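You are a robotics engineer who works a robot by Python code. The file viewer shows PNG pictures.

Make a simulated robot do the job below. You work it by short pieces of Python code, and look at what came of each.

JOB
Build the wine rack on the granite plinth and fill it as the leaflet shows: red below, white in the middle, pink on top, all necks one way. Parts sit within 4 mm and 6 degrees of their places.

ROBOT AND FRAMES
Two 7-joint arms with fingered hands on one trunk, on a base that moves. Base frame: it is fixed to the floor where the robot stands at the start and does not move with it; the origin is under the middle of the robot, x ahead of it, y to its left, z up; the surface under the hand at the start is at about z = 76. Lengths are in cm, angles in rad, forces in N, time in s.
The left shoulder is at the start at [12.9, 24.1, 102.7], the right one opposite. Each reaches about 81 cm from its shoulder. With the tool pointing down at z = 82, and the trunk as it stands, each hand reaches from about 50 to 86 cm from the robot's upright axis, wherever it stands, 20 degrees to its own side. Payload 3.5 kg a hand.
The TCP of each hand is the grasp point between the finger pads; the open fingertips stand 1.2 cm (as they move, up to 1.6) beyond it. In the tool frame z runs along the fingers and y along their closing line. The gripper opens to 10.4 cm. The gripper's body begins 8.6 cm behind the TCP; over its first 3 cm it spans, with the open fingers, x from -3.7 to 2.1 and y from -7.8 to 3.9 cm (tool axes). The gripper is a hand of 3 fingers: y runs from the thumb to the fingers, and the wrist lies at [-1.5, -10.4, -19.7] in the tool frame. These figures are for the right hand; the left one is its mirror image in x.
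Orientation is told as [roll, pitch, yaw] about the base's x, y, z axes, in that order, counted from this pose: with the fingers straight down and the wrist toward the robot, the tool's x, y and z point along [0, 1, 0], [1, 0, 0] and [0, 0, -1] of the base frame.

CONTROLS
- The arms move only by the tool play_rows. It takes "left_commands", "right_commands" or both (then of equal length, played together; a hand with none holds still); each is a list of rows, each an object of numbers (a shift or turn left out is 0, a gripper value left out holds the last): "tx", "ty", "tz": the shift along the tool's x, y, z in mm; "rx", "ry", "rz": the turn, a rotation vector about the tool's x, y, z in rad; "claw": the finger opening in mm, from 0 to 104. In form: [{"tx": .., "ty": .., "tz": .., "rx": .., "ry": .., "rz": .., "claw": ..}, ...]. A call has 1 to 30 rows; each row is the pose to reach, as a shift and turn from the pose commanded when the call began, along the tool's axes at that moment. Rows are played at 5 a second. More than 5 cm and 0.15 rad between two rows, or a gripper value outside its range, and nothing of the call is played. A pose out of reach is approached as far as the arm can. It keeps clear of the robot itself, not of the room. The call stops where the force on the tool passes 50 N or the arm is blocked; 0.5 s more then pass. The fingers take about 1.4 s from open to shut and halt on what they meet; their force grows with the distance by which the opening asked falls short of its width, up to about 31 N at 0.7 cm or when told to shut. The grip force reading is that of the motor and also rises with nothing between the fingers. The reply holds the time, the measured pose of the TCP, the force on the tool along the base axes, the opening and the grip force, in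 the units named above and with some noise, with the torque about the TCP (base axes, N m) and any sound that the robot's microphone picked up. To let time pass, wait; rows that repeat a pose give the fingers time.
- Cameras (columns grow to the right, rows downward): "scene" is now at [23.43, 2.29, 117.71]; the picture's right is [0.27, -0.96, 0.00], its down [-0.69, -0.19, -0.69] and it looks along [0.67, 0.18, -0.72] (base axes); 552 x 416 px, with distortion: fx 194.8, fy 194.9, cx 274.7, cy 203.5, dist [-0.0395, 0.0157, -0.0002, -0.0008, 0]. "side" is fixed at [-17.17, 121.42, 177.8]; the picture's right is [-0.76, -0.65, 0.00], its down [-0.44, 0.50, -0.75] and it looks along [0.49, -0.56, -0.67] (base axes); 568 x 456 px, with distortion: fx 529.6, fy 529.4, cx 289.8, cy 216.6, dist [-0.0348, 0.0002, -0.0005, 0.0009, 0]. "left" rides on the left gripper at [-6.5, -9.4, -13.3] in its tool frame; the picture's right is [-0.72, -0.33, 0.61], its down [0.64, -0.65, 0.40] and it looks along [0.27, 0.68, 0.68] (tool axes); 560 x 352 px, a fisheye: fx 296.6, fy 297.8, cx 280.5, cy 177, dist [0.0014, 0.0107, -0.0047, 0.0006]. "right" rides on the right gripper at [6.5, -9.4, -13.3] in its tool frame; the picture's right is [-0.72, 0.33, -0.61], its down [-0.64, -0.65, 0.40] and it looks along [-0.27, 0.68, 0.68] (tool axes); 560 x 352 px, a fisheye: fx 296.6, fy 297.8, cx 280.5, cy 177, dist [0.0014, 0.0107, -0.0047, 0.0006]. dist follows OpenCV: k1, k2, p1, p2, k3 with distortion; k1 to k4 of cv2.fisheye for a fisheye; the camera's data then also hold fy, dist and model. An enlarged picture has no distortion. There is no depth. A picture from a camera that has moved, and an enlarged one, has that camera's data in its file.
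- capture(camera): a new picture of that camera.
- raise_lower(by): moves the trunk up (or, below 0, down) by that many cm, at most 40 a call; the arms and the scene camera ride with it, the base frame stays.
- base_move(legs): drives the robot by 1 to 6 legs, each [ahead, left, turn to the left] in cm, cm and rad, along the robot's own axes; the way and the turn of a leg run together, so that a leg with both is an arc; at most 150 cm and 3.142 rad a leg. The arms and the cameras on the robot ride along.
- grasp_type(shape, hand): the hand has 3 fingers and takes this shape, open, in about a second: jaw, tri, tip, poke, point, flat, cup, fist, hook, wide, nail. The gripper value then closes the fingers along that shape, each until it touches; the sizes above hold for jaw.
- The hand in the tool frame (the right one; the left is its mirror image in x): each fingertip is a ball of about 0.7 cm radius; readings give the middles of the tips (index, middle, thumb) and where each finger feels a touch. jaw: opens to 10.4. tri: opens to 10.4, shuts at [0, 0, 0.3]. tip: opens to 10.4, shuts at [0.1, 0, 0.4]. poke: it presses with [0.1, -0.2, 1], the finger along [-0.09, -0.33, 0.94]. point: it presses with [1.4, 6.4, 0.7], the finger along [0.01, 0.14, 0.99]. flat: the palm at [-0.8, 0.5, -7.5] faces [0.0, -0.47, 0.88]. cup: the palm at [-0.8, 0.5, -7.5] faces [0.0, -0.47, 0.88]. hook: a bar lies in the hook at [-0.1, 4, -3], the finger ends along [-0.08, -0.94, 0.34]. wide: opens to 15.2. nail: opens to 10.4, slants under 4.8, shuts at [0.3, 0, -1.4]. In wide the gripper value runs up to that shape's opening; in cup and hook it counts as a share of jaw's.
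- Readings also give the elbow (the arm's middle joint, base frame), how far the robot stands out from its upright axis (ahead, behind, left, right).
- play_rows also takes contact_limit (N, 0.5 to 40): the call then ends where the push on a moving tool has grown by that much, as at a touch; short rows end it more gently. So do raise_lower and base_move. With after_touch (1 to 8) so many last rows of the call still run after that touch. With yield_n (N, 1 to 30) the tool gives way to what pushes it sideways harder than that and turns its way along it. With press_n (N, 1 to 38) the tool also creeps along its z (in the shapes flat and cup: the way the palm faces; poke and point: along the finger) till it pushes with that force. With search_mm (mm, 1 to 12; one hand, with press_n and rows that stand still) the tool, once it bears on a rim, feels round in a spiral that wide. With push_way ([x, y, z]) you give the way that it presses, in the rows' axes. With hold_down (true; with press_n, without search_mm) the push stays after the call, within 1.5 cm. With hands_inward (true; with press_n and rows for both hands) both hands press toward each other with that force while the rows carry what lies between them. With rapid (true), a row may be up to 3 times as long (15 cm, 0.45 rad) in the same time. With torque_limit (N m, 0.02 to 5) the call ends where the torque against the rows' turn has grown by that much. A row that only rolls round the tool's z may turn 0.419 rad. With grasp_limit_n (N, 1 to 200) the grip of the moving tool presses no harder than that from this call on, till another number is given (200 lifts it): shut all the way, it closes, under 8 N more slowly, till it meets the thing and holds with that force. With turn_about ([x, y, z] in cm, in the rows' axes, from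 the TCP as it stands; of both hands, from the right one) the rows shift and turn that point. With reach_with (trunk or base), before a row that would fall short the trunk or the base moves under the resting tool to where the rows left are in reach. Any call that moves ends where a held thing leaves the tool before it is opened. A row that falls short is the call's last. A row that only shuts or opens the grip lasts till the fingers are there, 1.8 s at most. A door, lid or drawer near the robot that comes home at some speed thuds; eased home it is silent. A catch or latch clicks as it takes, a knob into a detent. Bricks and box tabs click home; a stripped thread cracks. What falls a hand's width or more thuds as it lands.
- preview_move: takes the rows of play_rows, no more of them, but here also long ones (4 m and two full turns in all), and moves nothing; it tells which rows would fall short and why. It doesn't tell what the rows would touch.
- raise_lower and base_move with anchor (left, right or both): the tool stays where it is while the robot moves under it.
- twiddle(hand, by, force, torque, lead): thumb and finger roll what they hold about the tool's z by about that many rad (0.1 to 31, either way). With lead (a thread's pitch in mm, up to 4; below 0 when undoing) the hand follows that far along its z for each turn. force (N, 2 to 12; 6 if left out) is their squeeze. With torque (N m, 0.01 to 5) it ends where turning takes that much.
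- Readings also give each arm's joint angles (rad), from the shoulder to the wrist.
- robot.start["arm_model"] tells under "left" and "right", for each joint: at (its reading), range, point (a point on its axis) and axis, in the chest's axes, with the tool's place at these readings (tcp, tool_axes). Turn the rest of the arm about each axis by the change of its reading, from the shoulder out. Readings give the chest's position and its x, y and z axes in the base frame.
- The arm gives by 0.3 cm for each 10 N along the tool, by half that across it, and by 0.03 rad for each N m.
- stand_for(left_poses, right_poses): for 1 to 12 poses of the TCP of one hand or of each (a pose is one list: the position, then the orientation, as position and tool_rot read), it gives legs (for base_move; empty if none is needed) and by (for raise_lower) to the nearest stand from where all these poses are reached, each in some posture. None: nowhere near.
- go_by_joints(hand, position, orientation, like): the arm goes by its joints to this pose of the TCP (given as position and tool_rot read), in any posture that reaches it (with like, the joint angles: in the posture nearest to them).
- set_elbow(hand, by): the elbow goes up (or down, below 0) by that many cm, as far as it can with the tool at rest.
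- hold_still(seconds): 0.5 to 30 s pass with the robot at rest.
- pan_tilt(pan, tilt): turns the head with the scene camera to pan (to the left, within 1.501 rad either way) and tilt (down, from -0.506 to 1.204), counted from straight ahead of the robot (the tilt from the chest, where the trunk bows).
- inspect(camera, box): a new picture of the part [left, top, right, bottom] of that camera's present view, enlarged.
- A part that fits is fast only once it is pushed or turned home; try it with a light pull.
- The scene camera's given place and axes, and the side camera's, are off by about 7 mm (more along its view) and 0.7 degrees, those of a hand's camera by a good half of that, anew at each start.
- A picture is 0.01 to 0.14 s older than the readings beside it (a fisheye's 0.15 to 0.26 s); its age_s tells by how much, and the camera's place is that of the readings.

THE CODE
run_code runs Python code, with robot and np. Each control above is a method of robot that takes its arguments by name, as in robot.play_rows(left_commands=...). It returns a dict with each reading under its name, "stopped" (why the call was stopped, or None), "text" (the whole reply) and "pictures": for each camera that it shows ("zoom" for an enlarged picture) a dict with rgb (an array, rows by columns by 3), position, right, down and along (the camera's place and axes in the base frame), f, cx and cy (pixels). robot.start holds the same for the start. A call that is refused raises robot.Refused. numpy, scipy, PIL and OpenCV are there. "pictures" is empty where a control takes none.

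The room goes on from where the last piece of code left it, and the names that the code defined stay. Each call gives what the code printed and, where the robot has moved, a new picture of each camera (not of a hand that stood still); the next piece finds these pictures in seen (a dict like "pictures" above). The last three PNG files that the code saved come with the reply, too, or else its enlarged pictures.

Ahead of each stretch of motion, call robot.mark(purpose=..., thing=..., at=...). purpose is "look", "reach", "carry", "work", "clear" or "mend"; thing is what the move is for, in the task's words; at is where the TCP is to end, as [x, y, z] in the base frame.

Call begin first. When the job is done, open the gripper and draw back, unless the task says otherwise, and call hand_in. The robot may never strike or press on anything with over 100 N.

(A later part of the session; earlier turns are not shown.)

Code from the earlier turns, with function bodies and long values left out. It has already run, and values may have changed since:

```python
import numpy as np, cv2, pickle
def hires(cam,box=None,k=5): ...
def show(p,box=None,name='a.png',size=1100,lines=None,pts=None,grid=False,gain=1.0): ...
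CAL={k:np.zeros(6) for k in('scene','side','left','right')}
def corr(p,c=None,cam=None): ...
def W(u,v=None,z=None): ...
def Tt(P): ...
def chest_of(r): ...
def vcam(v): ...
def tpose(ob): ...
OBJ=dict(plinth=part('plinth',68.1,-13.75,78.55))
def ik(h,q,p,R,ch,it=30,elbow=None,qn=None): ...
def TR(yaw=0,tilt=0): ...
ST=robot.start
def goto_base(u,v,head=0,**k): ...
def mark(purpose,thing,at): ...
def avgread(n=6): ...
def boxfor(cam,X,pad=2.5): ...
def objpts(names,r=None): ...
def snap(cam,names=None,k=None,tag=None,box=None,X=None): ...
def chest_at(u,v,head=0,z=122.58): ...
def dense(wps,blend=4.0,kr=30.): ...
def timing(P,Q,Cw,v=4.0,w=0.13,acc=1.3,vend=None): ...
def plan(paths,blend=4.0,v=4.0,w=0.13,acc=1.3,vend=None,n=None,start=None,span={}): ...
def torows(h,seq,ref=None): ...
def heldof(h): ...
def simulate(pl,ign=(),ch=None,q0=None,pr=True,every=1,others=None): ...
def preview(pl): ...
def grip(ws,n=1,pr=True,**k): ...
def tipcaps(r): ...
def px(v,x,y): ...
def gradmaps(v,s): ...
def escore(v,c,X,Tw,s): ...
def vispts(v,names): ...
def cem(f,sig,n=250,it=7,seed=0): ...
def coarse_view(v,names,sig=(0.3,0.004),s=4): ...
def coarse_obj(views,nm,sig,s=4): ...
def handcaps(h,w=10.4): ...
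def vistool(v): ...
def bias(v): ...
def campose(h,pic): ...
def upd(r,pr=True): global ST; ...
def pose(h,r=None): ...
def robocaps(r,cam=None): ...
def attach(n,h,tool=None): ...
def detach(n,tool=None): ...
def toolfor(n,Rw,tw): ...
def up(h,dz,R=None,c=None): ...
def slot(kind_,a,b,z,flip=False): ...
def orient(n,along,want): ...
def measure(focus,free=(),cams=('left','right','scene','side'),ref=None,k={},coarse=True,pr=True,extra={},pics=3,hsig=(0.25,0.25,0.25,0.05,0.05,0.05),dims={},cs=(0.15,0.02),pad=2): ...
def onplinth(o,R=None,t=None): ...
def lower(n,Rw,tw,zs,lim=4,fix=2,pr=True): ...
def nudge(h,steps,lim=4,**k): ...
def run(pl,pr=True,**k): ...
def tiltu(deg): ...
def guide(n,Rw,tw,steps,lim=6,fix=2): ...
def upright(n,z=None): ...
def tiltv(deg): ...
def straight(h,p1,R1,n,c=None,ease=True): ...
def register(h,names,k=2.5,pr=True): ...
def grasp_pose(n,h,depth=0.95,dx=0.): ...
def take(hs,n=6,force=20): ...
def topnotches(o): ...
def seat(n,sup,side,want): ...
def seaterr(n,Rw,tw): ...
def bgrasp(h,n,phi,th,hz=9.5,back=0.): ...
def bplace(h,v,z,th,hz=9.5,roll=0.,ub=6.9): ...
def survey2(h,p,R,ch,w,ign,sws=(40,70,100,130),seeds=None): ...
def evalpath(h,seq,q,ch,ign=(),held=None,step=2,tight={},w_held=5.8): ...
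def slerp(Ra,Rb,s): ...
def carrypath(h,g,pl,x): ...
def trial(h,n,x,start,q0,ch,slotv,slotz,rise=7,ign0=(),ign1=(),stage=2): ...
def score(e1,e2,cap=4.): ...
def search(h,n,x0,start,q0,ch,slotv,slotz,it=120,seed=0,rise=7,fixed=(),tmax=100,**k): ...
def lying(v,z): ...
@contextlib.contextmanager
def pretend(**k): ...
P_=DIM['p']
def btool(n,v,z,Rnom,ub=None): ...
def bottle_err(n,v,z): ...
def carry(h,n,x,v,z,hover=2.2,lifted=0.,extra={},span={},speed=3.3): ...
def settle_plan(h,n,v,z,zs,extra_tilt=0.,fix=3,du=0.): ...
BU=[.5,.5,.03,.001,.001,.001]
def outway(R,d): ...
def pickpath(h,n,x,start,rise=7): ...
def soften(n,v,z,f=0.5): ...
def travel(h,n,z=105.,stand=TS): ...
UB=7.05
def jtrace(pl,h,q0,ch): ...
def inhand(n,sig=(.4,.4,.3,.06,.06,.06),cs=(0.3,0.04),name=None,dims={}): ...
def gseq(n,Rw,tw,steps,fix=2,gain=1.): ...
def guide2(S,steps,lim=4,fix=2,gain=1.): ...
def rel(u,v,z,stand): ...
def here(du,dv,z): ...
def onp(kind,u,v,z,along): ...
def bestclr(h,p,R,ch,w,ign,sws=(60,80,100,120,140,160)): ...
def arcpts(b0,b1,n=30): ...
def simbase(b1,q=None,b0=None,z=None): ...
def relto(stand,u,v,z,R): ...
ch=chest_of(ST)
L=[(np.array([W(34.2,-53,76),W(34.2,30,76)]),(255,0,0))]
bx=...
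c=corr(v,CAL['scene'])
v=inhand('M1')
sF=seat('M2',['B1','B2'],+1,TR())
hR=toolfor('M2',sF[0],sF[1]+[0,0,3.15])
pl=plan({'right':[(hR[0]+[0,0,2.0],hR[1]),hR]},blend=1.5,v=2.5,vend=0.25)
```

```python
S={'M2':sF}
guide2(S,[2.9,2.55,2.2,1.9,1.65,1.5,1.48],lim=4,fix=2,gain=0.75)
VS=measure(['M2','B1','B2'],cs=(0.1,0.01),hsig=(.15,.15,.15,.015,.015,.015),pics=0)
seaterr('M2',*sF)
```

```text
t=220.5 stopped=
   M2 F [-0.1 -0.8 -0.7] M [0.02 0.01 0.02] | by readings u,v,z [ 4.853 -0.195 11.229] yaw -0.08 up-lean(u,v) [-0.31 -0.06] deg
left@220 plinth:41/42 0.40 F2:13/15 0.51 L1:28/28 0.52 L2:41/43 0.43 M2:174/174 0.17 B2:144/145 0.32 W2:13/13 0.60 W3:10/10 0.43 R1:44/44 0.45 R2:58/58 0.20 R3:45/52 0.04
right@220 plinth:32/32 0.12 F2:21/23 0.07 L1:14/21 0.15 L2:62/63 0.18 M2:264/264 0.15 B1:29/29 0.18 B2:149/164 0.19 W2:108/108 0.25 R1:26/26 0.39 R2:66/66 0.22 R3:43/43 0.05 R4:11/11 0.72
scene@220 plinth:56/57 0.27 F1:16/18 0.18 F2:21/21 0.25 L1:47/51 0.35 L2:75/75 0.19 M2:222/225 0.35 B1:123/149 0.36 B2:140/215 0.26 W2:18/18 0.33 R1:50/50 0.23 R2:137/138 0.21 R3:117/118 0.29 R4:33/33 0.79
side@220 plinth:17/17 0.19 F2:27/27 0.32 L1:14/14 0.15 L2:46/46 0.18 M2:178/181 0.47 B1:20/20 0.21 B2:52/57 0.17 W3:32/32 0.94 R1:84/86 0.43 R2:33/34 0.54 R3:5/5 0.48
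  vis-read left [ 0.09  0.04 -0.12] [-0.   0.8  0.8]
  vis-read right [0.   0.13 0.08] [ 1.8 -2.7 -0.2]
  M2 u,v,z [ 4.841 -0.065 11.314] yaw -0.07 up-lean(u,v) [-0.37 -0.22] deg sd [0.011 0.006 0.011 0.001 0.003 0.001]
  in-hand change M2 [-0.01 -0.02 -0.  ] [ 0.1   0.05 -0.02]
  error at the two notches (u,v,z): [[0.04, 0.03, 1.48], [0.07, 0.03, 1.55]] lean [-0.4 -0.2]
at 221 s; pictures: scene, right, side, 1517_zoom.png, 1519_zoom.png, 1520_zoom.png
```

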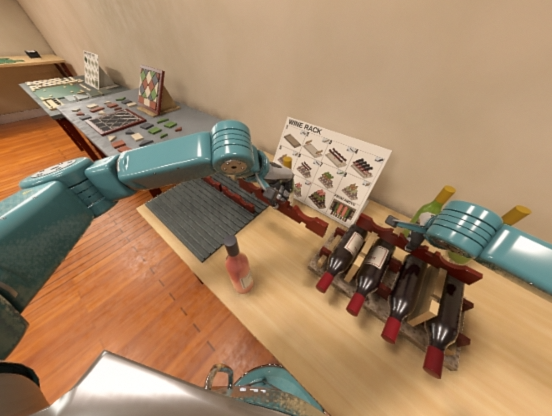

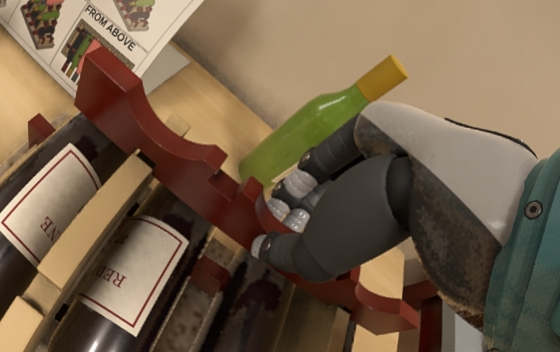

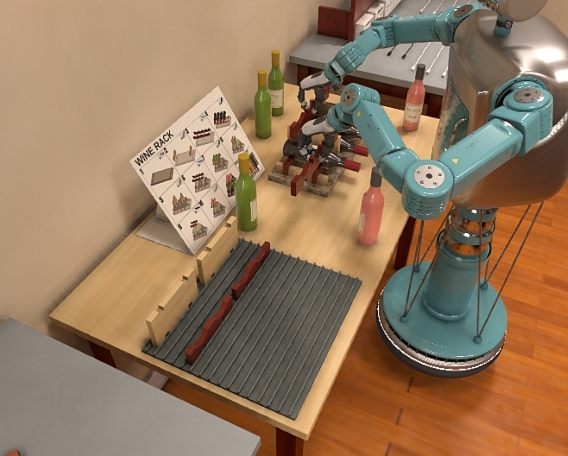

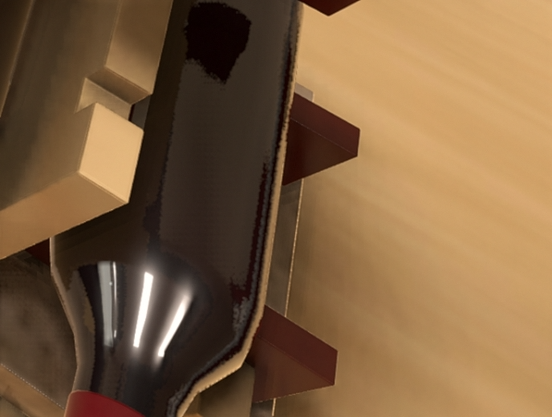

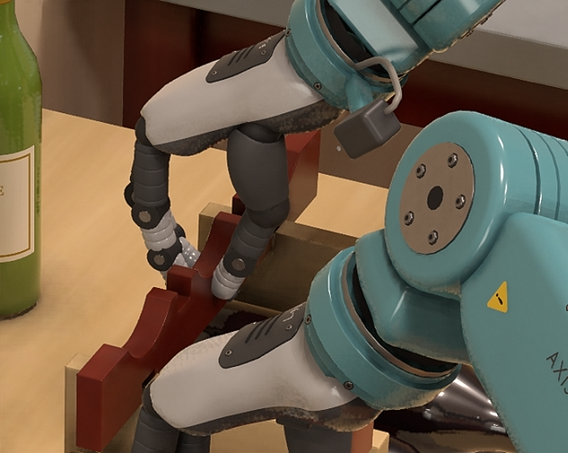

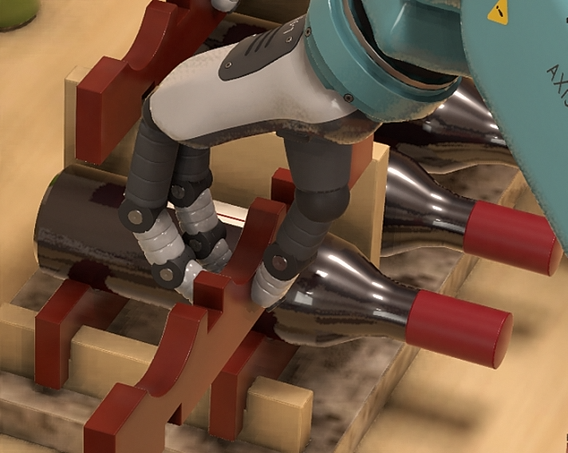

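```python
guide2(S,[1.4,1.22,1.0,0.75,0.5,0.28,0.1,0.0,-0.06],lim=4,fix=2,gain=0.7)
VS=measure(['M2','B1','B2'],cs=(0.1,0.01),hsig=(.15,.15,.15,.015,.015,.015),pics=3)
seaterr('M2',*sF)
```

```text
t=223.1 stopped=stopped in row 9 (right hand): the force on the tool changed
   M2 F [-1.1 -0.1  0.5] M [-0.01 -0.01 -0.01] | by readings u,v,z [ 4.793 -0.216  9.945] yaw -0.06 up-lean(u,v) [0.16 0.17] deg
left@223 plinth:40/42 0.25 F2:13/15 0.39 L1:28/28 0.49 L2:41/44 0.41 M2:175/175 0.19 B2:152/152 0.23 W2:24/25 0.20 W3:4/4 0.37 R1:44/44 0.43 R2:56/56 0.13 R3:50/50 0.16
right@223 plinth:31/31 0.07 F2:19/19 0.13 L1:12/19 0.03 L2:57/59 0.14 M2:241/241 0.19 B1:29/29 0.17 B2:151/164 0.18 W2:105/106 0.32 R1:23/23 0.24 R2:64/64 0.21 R3:39/39 0.22 R4:9/9 0.42
scene@223 plinth:55/57 0.24 F1:16/18 0.07 F2:21/21 0.29 L1:48/51 0.40 L2:74/74 0.23 M2:200/201 0.15 B1:131/141 0.36 B2:149/203 0.31 W2:20/21 0.53 R1:50/50 0.48 R2:136/138 0.31 R3:118/118 0.27 R4:33/33 0.56
side@223 plinth:17/17 0.39 F2:27/27 0.33 L1:14/14 0.22 L2:46/46 0.33 M2:155/161 0.15 B1:20/21 0.20 B2:62/66 0.16 W3:29/29 0.81 R1:80/82 0.31 R2:33/34 0.39 R3:3/3 0.41
  vis-read left [ 0.06  0.04 -0.07] [1.1 0.1 1.4]
  vis-read right [-0.03  0.07 -0.08] [ 0.8 -0.2  0.9]
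  M2 u,v,z [ 4.772 -0.129  9.894] yaw -0.00 up-lean(u,v) [-0.08  0.02] deg sd [0.011 0.007 0.011 0.001 0.003 0.001]
  in-hand change M2 [ 0.01  0.01 -0.03] [-0.23  0.11 -0.  ]
  error at the two notches (u,v,z): [[-0.02, -0.04, 0.1], [-0.01, -0.04, 0.09]] lean [-0.1  0. ]
at 223 s; pictures: scene, right, side, a.png, b.png, c.png
```

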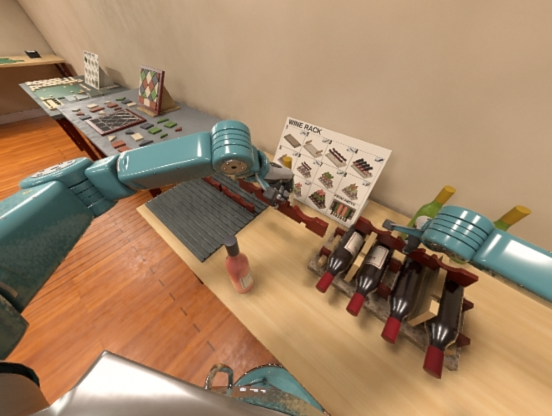

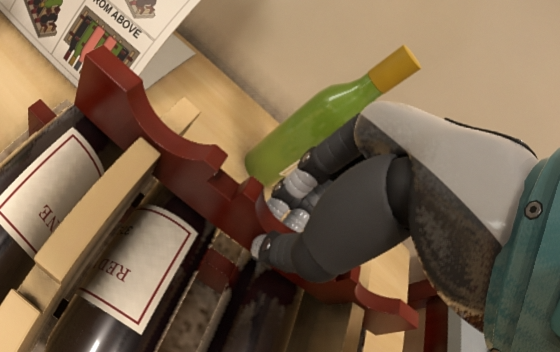

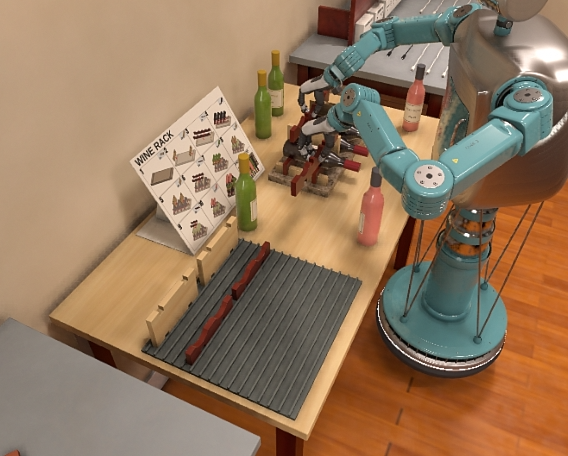

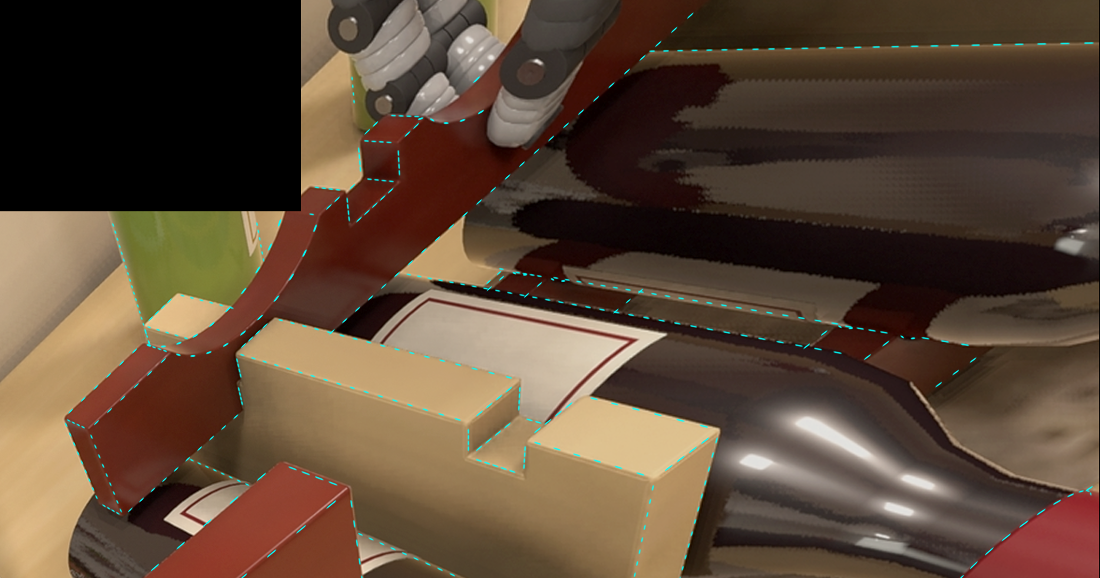

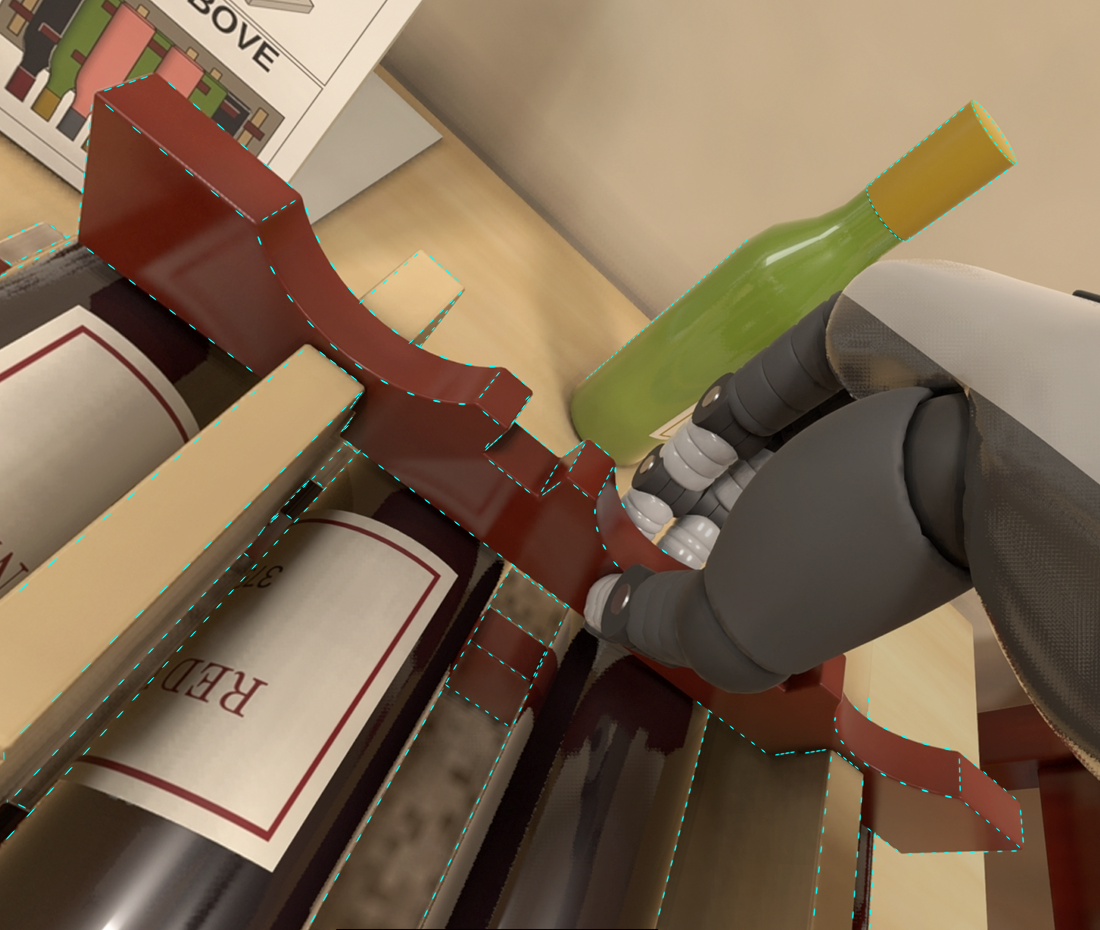

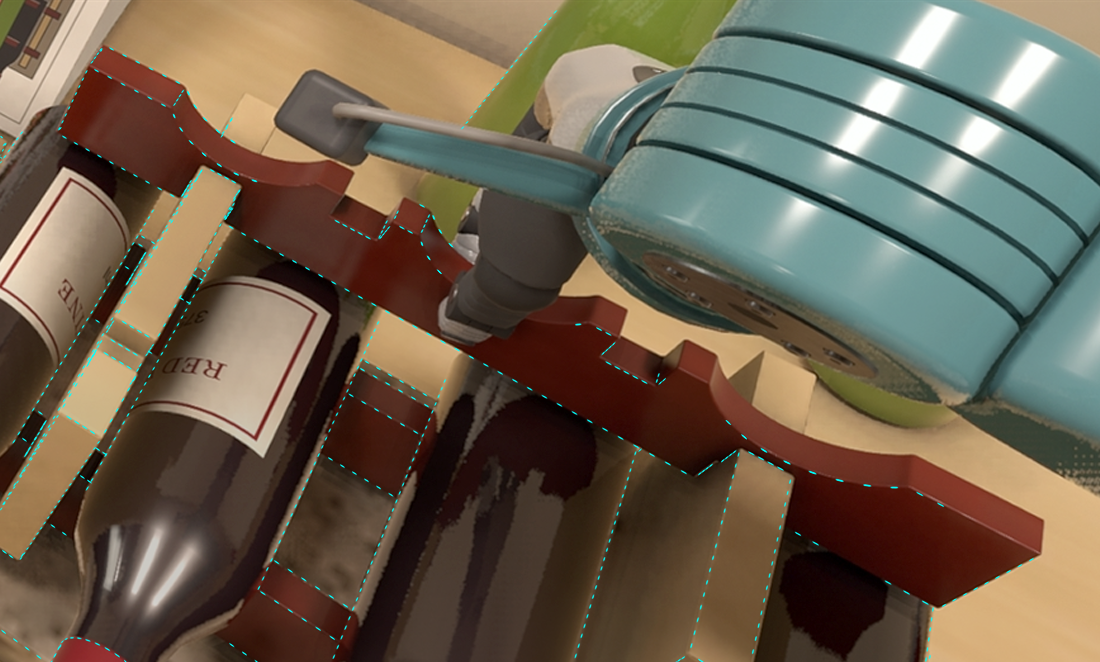

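```python
ZM=9.88;ZW=15.46;V0=-0.1
PM=dict(M1=onp('mid',-4.8,V0,ZM,'v'),M2=onp('mid',4.78,V0,ZM,'v'))
VS=measure(['W2','W3'],free=['W2','W3'],cams=('right','scene','side'),ref=['plinth','L1','L2','B1','B2','R1','R2','R3','R4'],extra={'W2':BU,'W3':BU},cs=(0.2,0.001),pics=0)
print(tpose(OBJ['W2']).round(2),tpose(OBJ['W3']).round(2))
RS=[]
with pretend(**PM):
    for seed,(phi,th,v1) in enumerate([(48,33,[0,-6,8.]),(55,30,[4,-8,12.]),(45,35,[-4,-4,10.])]):
        RS.append(search('right','W3',dict(phi=phi,th=th,roll=8,v1=v1,s1=0.5,lift=12,v2=[0,-3,8.]),pose('right')+(2.4,),ST['right_joint angles'],chest_of(ST),V0,ZW,it=400,ign0=[],rise=8,seed=seed,tmax=30))
```

```text
right@223 plinth:3/3 0.18 W2:105/106 0.18
scene@223 L2:3/3 0.65 B1:11/11 0.12 W2:70/73 0.20 W3:52/52 0.13 R3:15/15 0.53
side@223 W2:138/138 0.24 W3:116/116 0.24
  vis-read right [ 0.02 -0.04  0.07] [-1.2  1.1 -0.3]
  W2 u,v,z [23.002 -2.306 -2.125] axis [-0.002  0.005  1.   ] sd [0.036 0.03  0.02  0.001 0.001 0.001]
  W3 u,v,z [ 25.621 -17.181  -2.14 ] axis [-0.005 -0.005  1.   ] sd [0.046 0.044 0.024 0.001 0.001 0.001]
[ 91.12 -16.34  76.01  -0.26  -0.2  -15.9 ] [ 93.74 -31.22  76.     0.34  -0.18 -16.02]
W3 right score 4.5 {'phi': 51.88, 'th': 35.98, 'v1': [-1.18, -4.69, 9.41], 's1': 0.71, 'lift': 9.33, 'over': 5.0, 's2': 0.53, 'v2': [0.31, -0.24, 5.59], 'r2': [-0.22, -0.07, 0.07], 'roll': 11.0}
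    {'ok': np.True_, 'err': 0.01, 'q': [0.76, 1.1, -1.07, 1.33, -0.09, -0.43, 2.73], 'clr': 2.18, 'who': 'th3-M2@0/20', 'dq': 0.17, 'rows': 20, 'mg': 0.27, 'mgp': 0.16, 'sw': 94.22}
    {'ok': np.True_, 'err': 0.01, 'q': [1.09, 1.35, -1.42, 2.41, 0.28, -0.61, 0.34], 'clr': 3.05, 'who': 'load-M2@24/25', 'dq': 0.18, 'rows': 25, 'mg': 0.11, 'mgp': 0.07, 'sw': 94.69}
W3 right score 5.0 {'phi': 65.52, 'th': 27.65, 'v1': [3.03, -11.34, 7.07], 's1': 0.25, 'lift': 8.44, 'over': 5.89, 's2': 0.48, 'v2': [-1.77, 5.44, 1.62], 'r2': [-0.25, -0.04, 0.2], 'roll': 11.0}
    {'ok': np.True_, 'err': 0.01, 'q': [0.76, 1.07, -1.1, 1.06, 1.05, 0.16, 1.57], 'clr': 2.16, 'who': 'th3-M2@0/23', 'dq': 0.18, 'rows': 23, 'mg': 1.03, 'mgp': 0.24, 'sw': 98.47}
    {'ok': np.True_, 'err': 0.01, 'q': [1.18, 1.36, -1.42, 2.34, 0.67, -0.54, 0.12], 'clr': 3.05, 'who': 'load-M2@22/23', 'dq': 0.18, 'rows': 23, 'mg': 0.18, 'mgp': 0.14, 'sw': 94.23}
W3 right score 4.5 {'phi': 46.03, 'th': 36.0, 'v1': [-6.8, -1.93, 1.61], 's1': 0.43, 'lift': 3.46, 'over': 5.0, 's2': 0.53, 'v2': [1.78, 2.25, 10.51], 'r2': [0.0, 0.0, 0.0], 'roll': 11.0}
    {'ok': np.True_, 'err': 0.01, 'q': [0.74, 1.08, -1.04, 1.37, -0.09, -0.58, 2.75], 'clr': 2.16, 'who': 'th3-M2@0/19', 'dq': 0.18, 'rows': 19, 'mg': 0.25, 'mgp': 0.15, 'sw': 91.9}
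    {'ok': np.True_, 'err': 0.01, 'q': [1.11, 1.35, -1.43, 2.41, 0.27, -0.61, 0.34], 'clr': 3.05, 'who': 'load-M2@23/24', 'dq': 0.19, 'rows': 24, 'mg': 0.11, 'mgp': 0.06, 'sw': 94.89}
at 223 s; pictures: 1555_zoom.png, 1557_zoom.png, 1558_zoom.png
```

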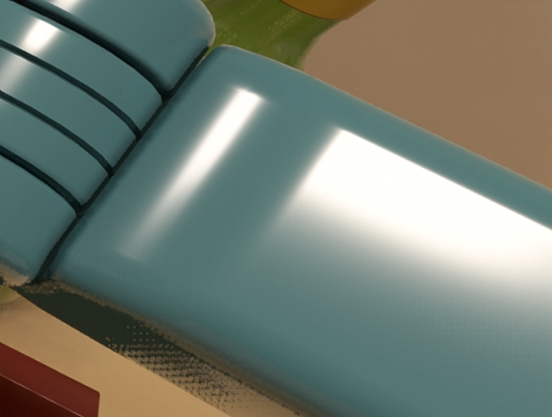

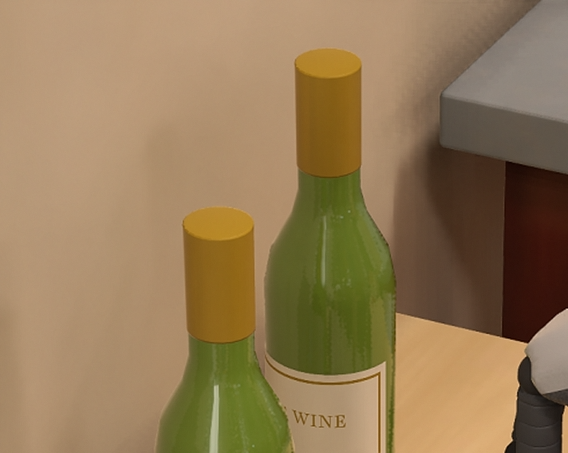

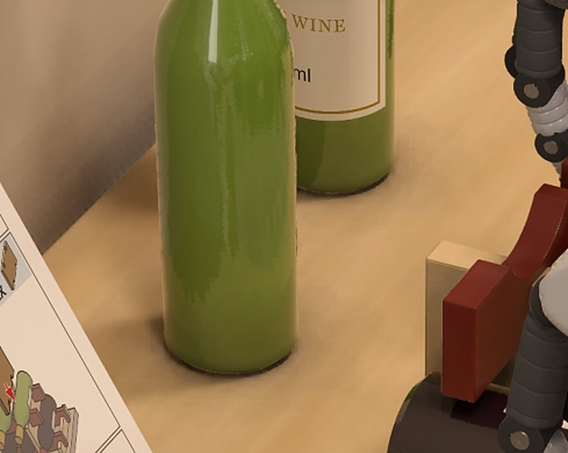

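```python
p0,Ra=pose('right');st=(p0+outway(Ra,7),Ra,2.4);qs,_=ik('right',ST['right_joint angles'],st[0],st[1],chest_of(ST))
RS2=[]
with pretend(**PM):
    for seed,x0 in enumerate([RS[1][0],dict(RS[1][0],phi=58,th=27),dict(RS[1][0],phi=62,th=23)]):
        RS2.append(search('right','W3',dict(x0,roll=7.),st,qs,chest_of(ST),V0,ZW,it=400,ign0=[],rise=0,seed=seed+3,tmax=25))
xW3,E3=max(RS2,key=lambda z:score(*z[1]))
```

```text
W3 right score 5.5 {'phi': 65.52, 'th': 25.74, 'v1': [3.2, -11.18, 6.45], 's1': 0.29, 'lift': 9.18, 'over': 5.53, 's2': 0.45, 'v2': [-1.77, 5.44, 1.62], 'r2': [-0.25, -0.04, 0.2], 'roll': 5.7}
    {'ok': np.True_, 'err': 0.01, 'q': [0.77, 1.06, -1.13, 1.04, 1.06, 0.21, 1.6], 'clr': 2.57, 'who': 'idx3-wall@20/21', 'dq': 0.19, 'rows': 21, 'mg': 1.0, 'mgp': 0.21, 'sw': 99.95}
    {'ok': np.True_, 'err': 0.01, 'q': [1.38, 1.31, -1.57, 2.32, 0.8, -0.65, 0.06], 'clr': 3.05, 'who': 'load-M2@23/24', 'dq': 0.18, 'rows': 24, 'mg': 0.19, 'mgp': 0.16, 'sw': 94.21}
W3 right score 5.6 {'phi': 64.54, 'th': 25.79, 'v1': [4.56, -10.8, 5.31], 's1': 0.17, 'lift': 7.57, 'over': 5.89, 's2': 0.48, 'v2': [-1.77, 5.44, 1.62], 'r2': [-0.57, 0.09, 0.2], 'roll': 10.0}
    {'ok': np.True_, 'err': 0.01, 'q': [0.69, 1.04, -0.99, 1.06, 1.03, 0.16, 1.56], 'clr': 2.6, 'who': 'idx3-wall@21/22', 'dq': 0.18, 'rows': 22, 'mg': 1.02, 'mgp': 0.21, 'sw': 95.08}
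    {'ok': np.True_, 'err': 0.01, 'q': [1.09, 1.34, -1.3, 2.32, 0.8, -0.58, 0.01], 'clr': 3.05, 'who': 'load-M2@23/24', 'dq': 0.17, 'rows': 24, 'mg': 0.19, 'mgp': 0.16, 'sw': 92.0}
W3 right score 5.6 {'phi': 46.36, 'th': 36.0, 'v1': [4.81, -8.29, 12.6], 's1': 0.87, 'lift': 9.34, 'over': 5.0, 's2': 0.54, 'v2': [-1.77, 5.44, 1.62], 'r2': [-0.43, 0.04, 0.28], 'roll': 10.0}
    {'ok': np.True_, 'err': 0.01, 'q': [0.74, 1.08, -1.04, 1.37, -0.09, -0.57, 2.75], 'clr': 3.28, 'who': 'idx3-W3@12/20', 'dq': 0.18, 'rows': 20, 'mg': 0.25, 'mgp': 0.15, 'sw': 92.0}
    {'ok': np.True_, 'err': 0.01, 'q': [1.24, 1.35, -1.56, 2.41, 0.27, -0.62, 0.36], 'clr': 3.05, 'who': 'load-M2@24/25', 'dq': 0.18, 'rows': 25, 'mg': 0.1, 'mgp': 0.06, 'sw': 96.14}
at 223 s; pictures: none, as the robot has not moved
```

```python
pl3=bplace('right',V0,ZW,xW3['th'],roll=xW3['roll'],ub=UB);st=(pl3[0]+outway(pl3[1],7),pl3[1],7.0);qs,_=ik('right',E3[1]['q'],st[0],st[1],chest_of(ST))
RW2=[]
with pretend(**PM,W3=lying(V0,ZW),W1=lying(V0+P_,ZW)):
    for seed,(phi,th,v1) in enumerate([(92,30,[0,-12,6.]),(100,26,[4,-14,8.])]):
        RW2.append(search('right','W2',dict(phi=phi,th=th,roll=10,v1=v1,s1=0.5,lift=10,v2=[0,-5,6.]),st,qs,chest_of(ST),V0-P_,ZW,it=450,rise=0,seed=seed,tmax=30))
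tl=toolfor('M1',*seat('M1',['B1','B2'],-1,TR()));st=(tl[0]+[0,0,7],tl[1],2.4);qs=np.array(ST['left_joint angles'])
for s in plan({'left':[st]})['left']: qs,_=ik('left',qs,s[0],s[1],chest_of(ST))
RW1=[]
with pretend(**PM,W3=lying(V0,ZW)):
    for seed,(phi,th,v1) in enumerate([(-40,28,[0,4,6.]),(-20,30,[-4,4,8.])]):
        RW1.append(search('left','W1',dict(phi=phi,th=th,roll=11,v1=v1,s1=0.5,lift=10,v2=[0,0,6.]),st,qs,chest_of(ST),V0+P_,ZW,it=400,rise=0,seed=seed,tmax=25))
```

```text
W2 right score 6.2 {'phi': 88.37, 'th': 29.67, 'v1': [7.28, -7.46, 21.69], 's1': 0.6, 'lift': 3.0, 'over': 5.0, 's2': 0.66, 'v2': [0.0, -5.0, 6.0], 'r2': [0.19, 0.1, 0.11], 'roll': 13.0}
    {'ok': np.True_, 'err': 0.01, 'q': [0.87, 0.82, -1.0, 0.93, 2.61, -0.33, -0.32], 'clr': 3.47, 'who': 'th3-W2@23/24', 'dq': 0.17, 'rows': 24, 'mg': 0.25, 'mgp': 0.12, 'sw': 80.99}
    {'ok': np.True_, 'err': 0.01, 'q': [-0.07, 1.86, -0.45, 2.34, 2.43, 0.18, -1.62], 'clr': 2.97, 'who': 'load-M1@19/20', 'dq': 0.17, 'rows': 20, 'mg': 0.17, 'mgp': 0.13, 'sw': 123.83}
W2 right score 6.0 {'phi': 91.59, 'th': 28.16, 'v1': [12.72, -10.84, 26.13], 's1': 0.72, 'lift': 8.81, 'over': 5.0, 's2': 0.51, 'v2': [3.35, -3.52, 1.84], 'r2': [-0.16, 0.14, -0.06], 'roll': 13.0}
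    {'ok': np.True_, 'err': 0.01, 'q': [0.88, 0.77, -0.93, 0.81, 2.6, -0.47, -0.38], 'clr': 3.47, 'who': 'th3-W2@26/27', 'dq': 0.19, 'rows': 27, 'mg': 0.27, 'mgp': 0.12, 'sw': 76.75}
    {'ok': np.True_, 'err': 0.01, 'q': [1.22, 1.67, -1.56, 2.33, 1.05, -0.22, -0.34], 'clr': 2.97, 'who': 'load-M1@20/21', 'dq': 0.17, 'rows': 21, 'mg': 0.18, 'mgp': 0.15, 'sw': 105.71}
W1 left score 2.5 {'phi': -17.41, 'th': 35.86, 'v1': [-0.05, -0.29, 25.96], 's1': 0.64, 'lift': 10, 'over': 8.0, 's2': 0.71, 'v2': [0.0, 0.0, 6.0], 'r2': [-0.15, -0.27, -0.14], 'roll': 12.02}
    {'ok': np.True_, 'err': 0.01, 'q': [0.86, 0.35, -1.0, 1.27, -0.17, -0.79, 2.32], 'clr': 1.75, 'who': 'th3-W3@0/25', 'dq': 0.12, 'rows': 25, 'mg': 0.68, 'mgp': 0.11, 'sw': 53.64}
    {'ok': np.True_, 'err': 0.01, 'q': [1.3, 0.23, -1.44, 1.55, -1.71, 0.58, 2.13], 'clr': 1.92, 'who': 'mid1-B3@0/29', 'dq': 0.14, 'rows': 29, 'mg': 0.63, 'mgp': 0.63, 'sw': 73.25}
W1 left score 2.5 {'phi': -19.23, 'th': 36.0, 'v1': [-8.69, -8.02, 22.09], 's1': 0.18, 'lift': 6.29, 'over': 5.0, 's2': 0.58, 'v2': [-4.79, 12.21, -4.6], 'r2': [0.36, -0.06, -0.08], 'roll': 13.31}
    {'ok': np.True_, 'err': 0.01, 'q': [0.82, 0.34, -0.92, 1.27, -0.15, -0.75, 2.21], 'clr': 1.8, 'who': 'th3-W3@0/24', 'dq': 0.12, 'rows': 24, 'mg': 0.74, 'mgp': 0.11, 'sw': 49.28}
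    {'ok': np.True_, 'err': 0.01, 'q': [1.73, 0.17, -2.02, 1.54, -0.7, 0.1, 1.56], 'clr': 1.8, 'who': 'mid1-B3@0/28', 'dq': 0.14, 'rows': 28, 'mg': 0.54, 'mgp': 0.54, 'sw': 110.68}
at 223 s; pictures: none, as the robot has not moved
```

```python
xW3=RS2[1][0];xW2=RW2[1][0]
detach('M2');upright('M2',ZM)
mark('clear','mid rail',pose('right')[0]+[0,0,7])
grip({'right':2.4})
v=inhand('M1')
sN=seat('M1',['B1','B2'],-1,TR());hL=toolfor('M1',sN[0],sN[1]+[0,0,3.15])
p0,Ra=pose('right');st=(p0+outway(Ra,7),Ra,2.4)
wp,gR=pickpath('right','W3',xW3,st,rise=0)
pl=plan({'right':[st]+wp,'left':[(hL[0]+W(-1,5,4.5),hL[1]),(hL[0]+[0,0,2],hL[1]),hL]},blend=4,v=3.5,w=0.12,vend=0.35,span={'left':(0.3,1)})
q,mn,er=simulate(pl);print(sorted([(float(round(d[0],1)),k,d[1]) for k,d in mn.items()])[:22]);preview(pl);
```

```text
t=224.4 stopped=None base [ 16.416 -12.93    0.447] chest [ 20.782 -11.064 120.19 ]
  left [57.54 17.77 98.69] [-0.   0.1  0.1] w 1.1 gf 20.4 F [ 0.2  0.1 -0.2] sw 74 el [ 27.  37. 113.] [ 1.39  0.69 -1.25  2.02  0.94 -1.34  0.83]
  right [ 72.99 -14.17  90.72] [-0.7 -2.1 -1.3] w 2.43 gf 0.0 F [-0.2 -0.2  0.4] sw 74 el [ 59. -43. 109.] [ 1.11  0.86 -1.2   2.06  0.51 -1.66  1.52]
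   tips right [[0.56, 1.91, 0.43], [-1.05, 1.91, 0.45], [-0.07, -2.01, 0.35]] []
left@224 M1:269/269 0.11
  in hand M1 t [0.12 0.03 2.27] change [-0. -0. -0.] [ 0.   -0.02  0.03] up in tool [-0.008  0.02  -1.   ] x [ 1.    -0.004 -0.009]
rows 23 | r.th3-M2 0.4@0, l.load-B1 0.8@22, l.load-B2 0.9@22, r.mid3-M2 1.6@1, r.idx2-W3 2.5@9, r.idx3-W3 3.1@15, l.load-R3 3.8@22, l.load-R2 3.8@22, l.load-R4 3.8@22
   right ikerr 0.01 end [ 0.53  1.25 -0.91  1.22  1.02  0.21  1.66] sw 104 margin [1.68 1.09 1.37 0.4  1.77 0.24 1.34] maxstep 0.16
   left ikerr 0.01 end [ 1.36 -0.28 -1.5   1.45  0.6  -1.46  1.25] sw 70 margin [1.54 0.12 1.06 0.49 1.93 0.45 1.75] maxstep 0.10
[(0.4, ('r.th3', 'M2'), 0), (0.8, ('l.load', 'B1'), 22), (0.9, ('l.load', 'B2'), 22), (1.6, ('r.mid3', 'M2'), 1), (2.5, ('r.idx2', 'W3'), 9), (3.1, ('r.idx3', 'W3'), 15), (3.8, ('l.load', 'R1'), 22), (3.8, ('l.load', 'R2'), 22), (3.8, ('l.load', 'R3'), 22), (3.8, ('l.load', 'R4'), 22), (3.9, ('r.mid3', 'R3'), 0), (4.1, ('r.th3', 'R2'), 0), (5.1, ('r.mid2', 'W3'), 7), (5.3, ('r.idx3', 'wall'), 22), (5.5, ('l.mid3', 'R2'), 22), (5.6, ('l.idx3', 'R3'), 22), (5.9, ('r.mid3', 'B1'), 0), (6.0, ('l.elbow', 'P1'), 22), (6.0, ('r.th3', 'B1'), 5), (6.3, ('l.th3', 'B2'), 15), (6.3, ('r.idx2', 'wall'), 16), (6.4, ('l.mid2', 'M2'), 22)]
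preview: every row is in reach
left fingertips at the last pose, as now bent (base frame): [[66.0, 3.3, 93.1], [65.6, 5.1, 93.1], [63.7, 3.3, 93.2]]
right fingertips at the last pose, as now bent (base frame): [[99.5, -10.3, 87.9], [99.4, -11.0, 86.4], [95.6, -10.0, 87.4]]
at 224 s; pictures: scene, right, side, 1567_zoom.png, 1568_zoom.png, 1569_zoom.png
```

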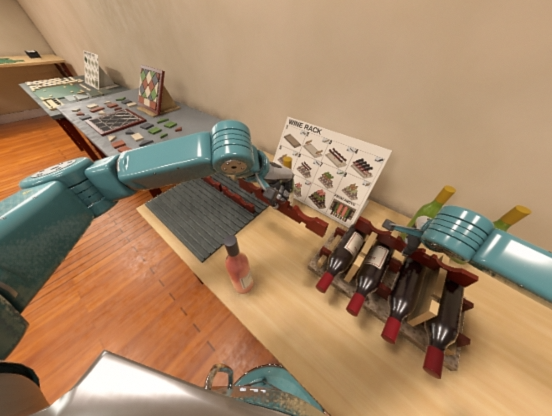

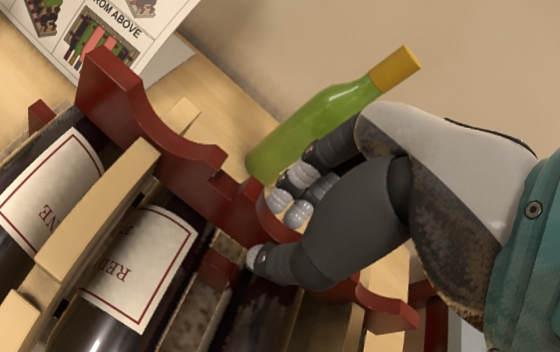

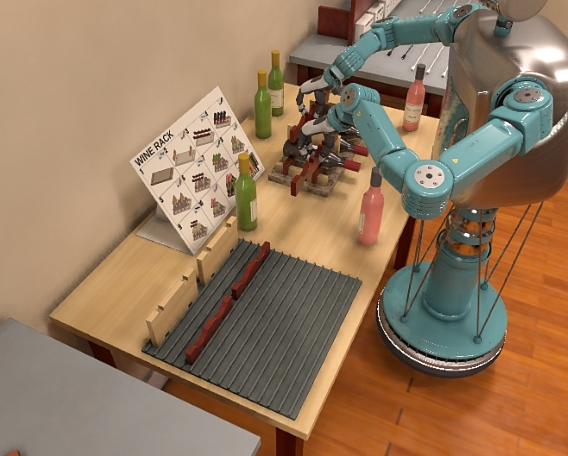

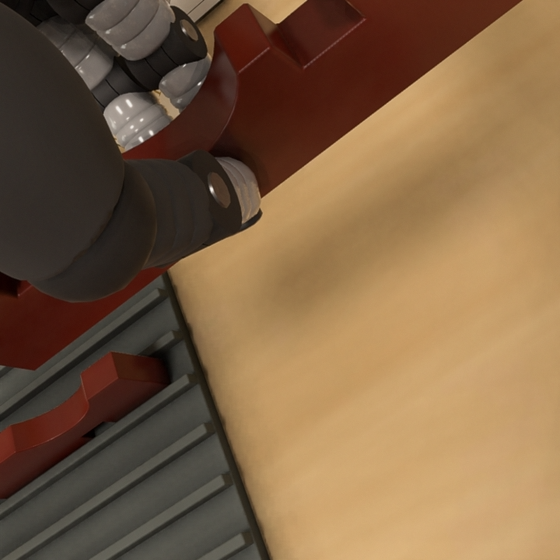

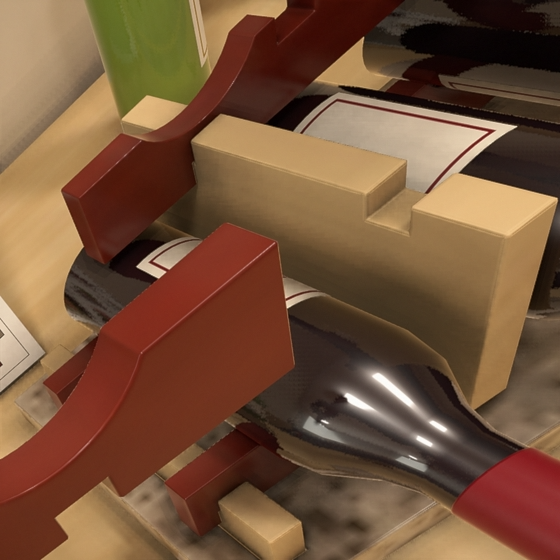

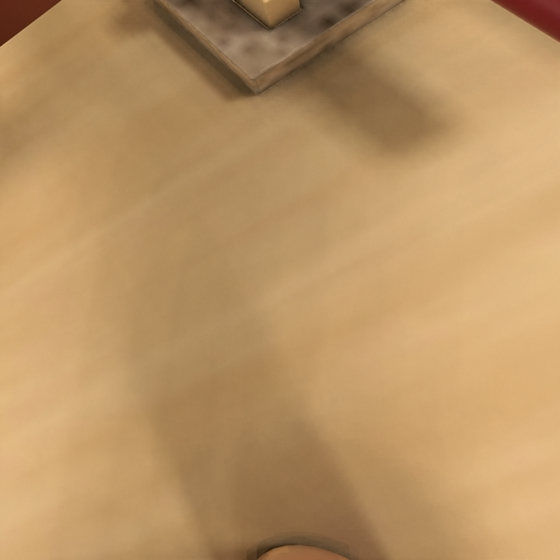

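```python
xW3['v1']=np.array([1.5,-11.5,5.3])
wp,gR=pickpath('right','W3',xW3,st,rise=0)
pl=plan({'right':[st]+wp,'left':[(hL[0]+W(-1,5,4.5),hL[1]),(hL[0]+[0,0,2],hL[1]),hL]},blend=4,v=3.4,w=0.115,vend=0.3,span={'left':(0.25,1)})
q,mn,er=simulate(pl);print(sorted([(float(round(d[0],1)),k,d[1]) for k,d in mn.items() if k[0][0]=='r' or k==('l','r')])[:12])
mark('carry','mid rail',toolfor('M1',*sN)[0])
r=run(pl)
VS=measure(['M1','B1','B2'],cams=('left','scene','side'),cs=(0.2,0.02),hsig=(.2,.2,.2,.02,.02,.02),pics=2)
seaterr('M1',*sN)
```

```text
rows 24 | r.th3-M2 0.4@0, l.load-B1 0.8@23, l.load-B2 0.9@23, r.mid3-M2 1.6@1, r.idx3-W3 3.3@16, l.load-R3 3.8@23, l.load-R2 3.8@23, l.load-R4 3.8@23, l.load-R1 3.8@23
   right ikerr 0.01 end [ 0.39  1.2  -0.67  1.22  0.65  0.16  1.93] sw 97 margin [1.54 1.01 1.37 0.38 1.83 0.24 1.07] maxstep 0.18
   left ikerr 0.01 end [ 1.36 -0.28 -1.5   1.45  0.6  -1.46  1.25] sw 70 margin [1.54 0.12 1.06 0.49 1.93 0.45 1.75] maxstep 0.09
[(0.4, ('r.th3', 'M2'), 0), (1.6, ('r.mid3', 'M2'), 1), (3.3, ('r.idx3', 'W3'), 16), (3.9, ('r.mid3', 'R3'), 0), (4.1, ('r.th3', 'R2'), 0), (5.1, ('r.idx2', 'W3'), 9), (5.3, ('r.idx3', 'wall'), 23), (5.9, ('r.mid3', 'B1'), 0), (6.0, ('r.th3', 'B1'), 5), (6.6, ('r.idx3', 'B2'), 0), (6.9, ('r.idx2', 'wall'), 17), (6.9, ('r.upper', 'P2'), 23)]
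t=229.7 stopped=None base [ 16.416 -12.93    0.447] chest [ 20.789 -11.076 120.19 ]
  left [ 63.37 -14.26  93.19] [-0.4 -1.1 -0.4] w 1.02 gf 19.8 F [-0.6 -1.   0.2] sw 77 el [ 42.  13. 113.] [ 1.44 -0.28 -1.57  1.44  0.68 -1.4   1.31]
  right [ 90.81 -37.22  87.65] [ 64.    0.2 -25.7] w 8.09 gf 0.0 F [-0.5 -0.2 -0.6] sw 97 el [ 50. -54. 108.] [ 0.39  1.2  -0.68  1.23  0.68  0.15  1.91]
   miss right [-0.1  -0.01 -0.06] [-2.4  5.  -4.2]
   miss left [ 0.15 -0.03 -0.17] [ 1.2 -0.  -3.9]
left@230 plinth:51/51 0.29 F1:26/26 0.27 L1:65/69 0.20 L2:3/3 0.13 M1:275/275 0.12 M2:175/177 0.13 B1:175/179 0.31 B2:68/68 0.20 B3:13/14 0.77 W1:40/40 0.45 W2:123/126 0.21 W3:45/53 0.54 R1:10/10 0.27 R2:30/30 0.27 R3:91/95 0.18 R4:34/34 0.34
scene@230 plinth:38/38 0.30 F1:10/10 0.21 L1:37/39 0.33 M1:5/6 0.92 B1:66/70 0.34 B2:32/55 0.23 W3:10/12 0.41 R2:82/82 0.25 R3:73/73 0.21 R4:13/13 0.55
side@230 plinth:29/29 0.17 F1:5/5 0.71 F2:31/32 0.13 L1:22/22 0.18 L2:46/46 0.27 M1:157/197 0.52 M2:267/273 0.16 B1:76/77 0.18 B2:112/115 0.23 W3:31/31 0.28 R1:111/112 0.50 R2:56/57 0.39 R3:38/38 0.36
  vis-read left [-0.06  0.05  0.12] [-0.5 -1.8 -0.4]
  M1 u,v,z [-4.763 -0.008 12.892] yaw 1.40 up-lean(u,v) [-0.23 -0.67] deg sd [0.011 0.009 0.013 0.001 0.003 0.001]
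  in-hand change M1 [ 0.06 -0.03  0.  ] [-0.14  0.66 -1.61]
  error at the two notches (u,v,z): [[0.27, 0.09, 2.99], [-0.14, 0.08, 3.18]] lean [-0.2 -0.7]
at 230 s; pictures: scene, right, left, side, a.png, b.png
```

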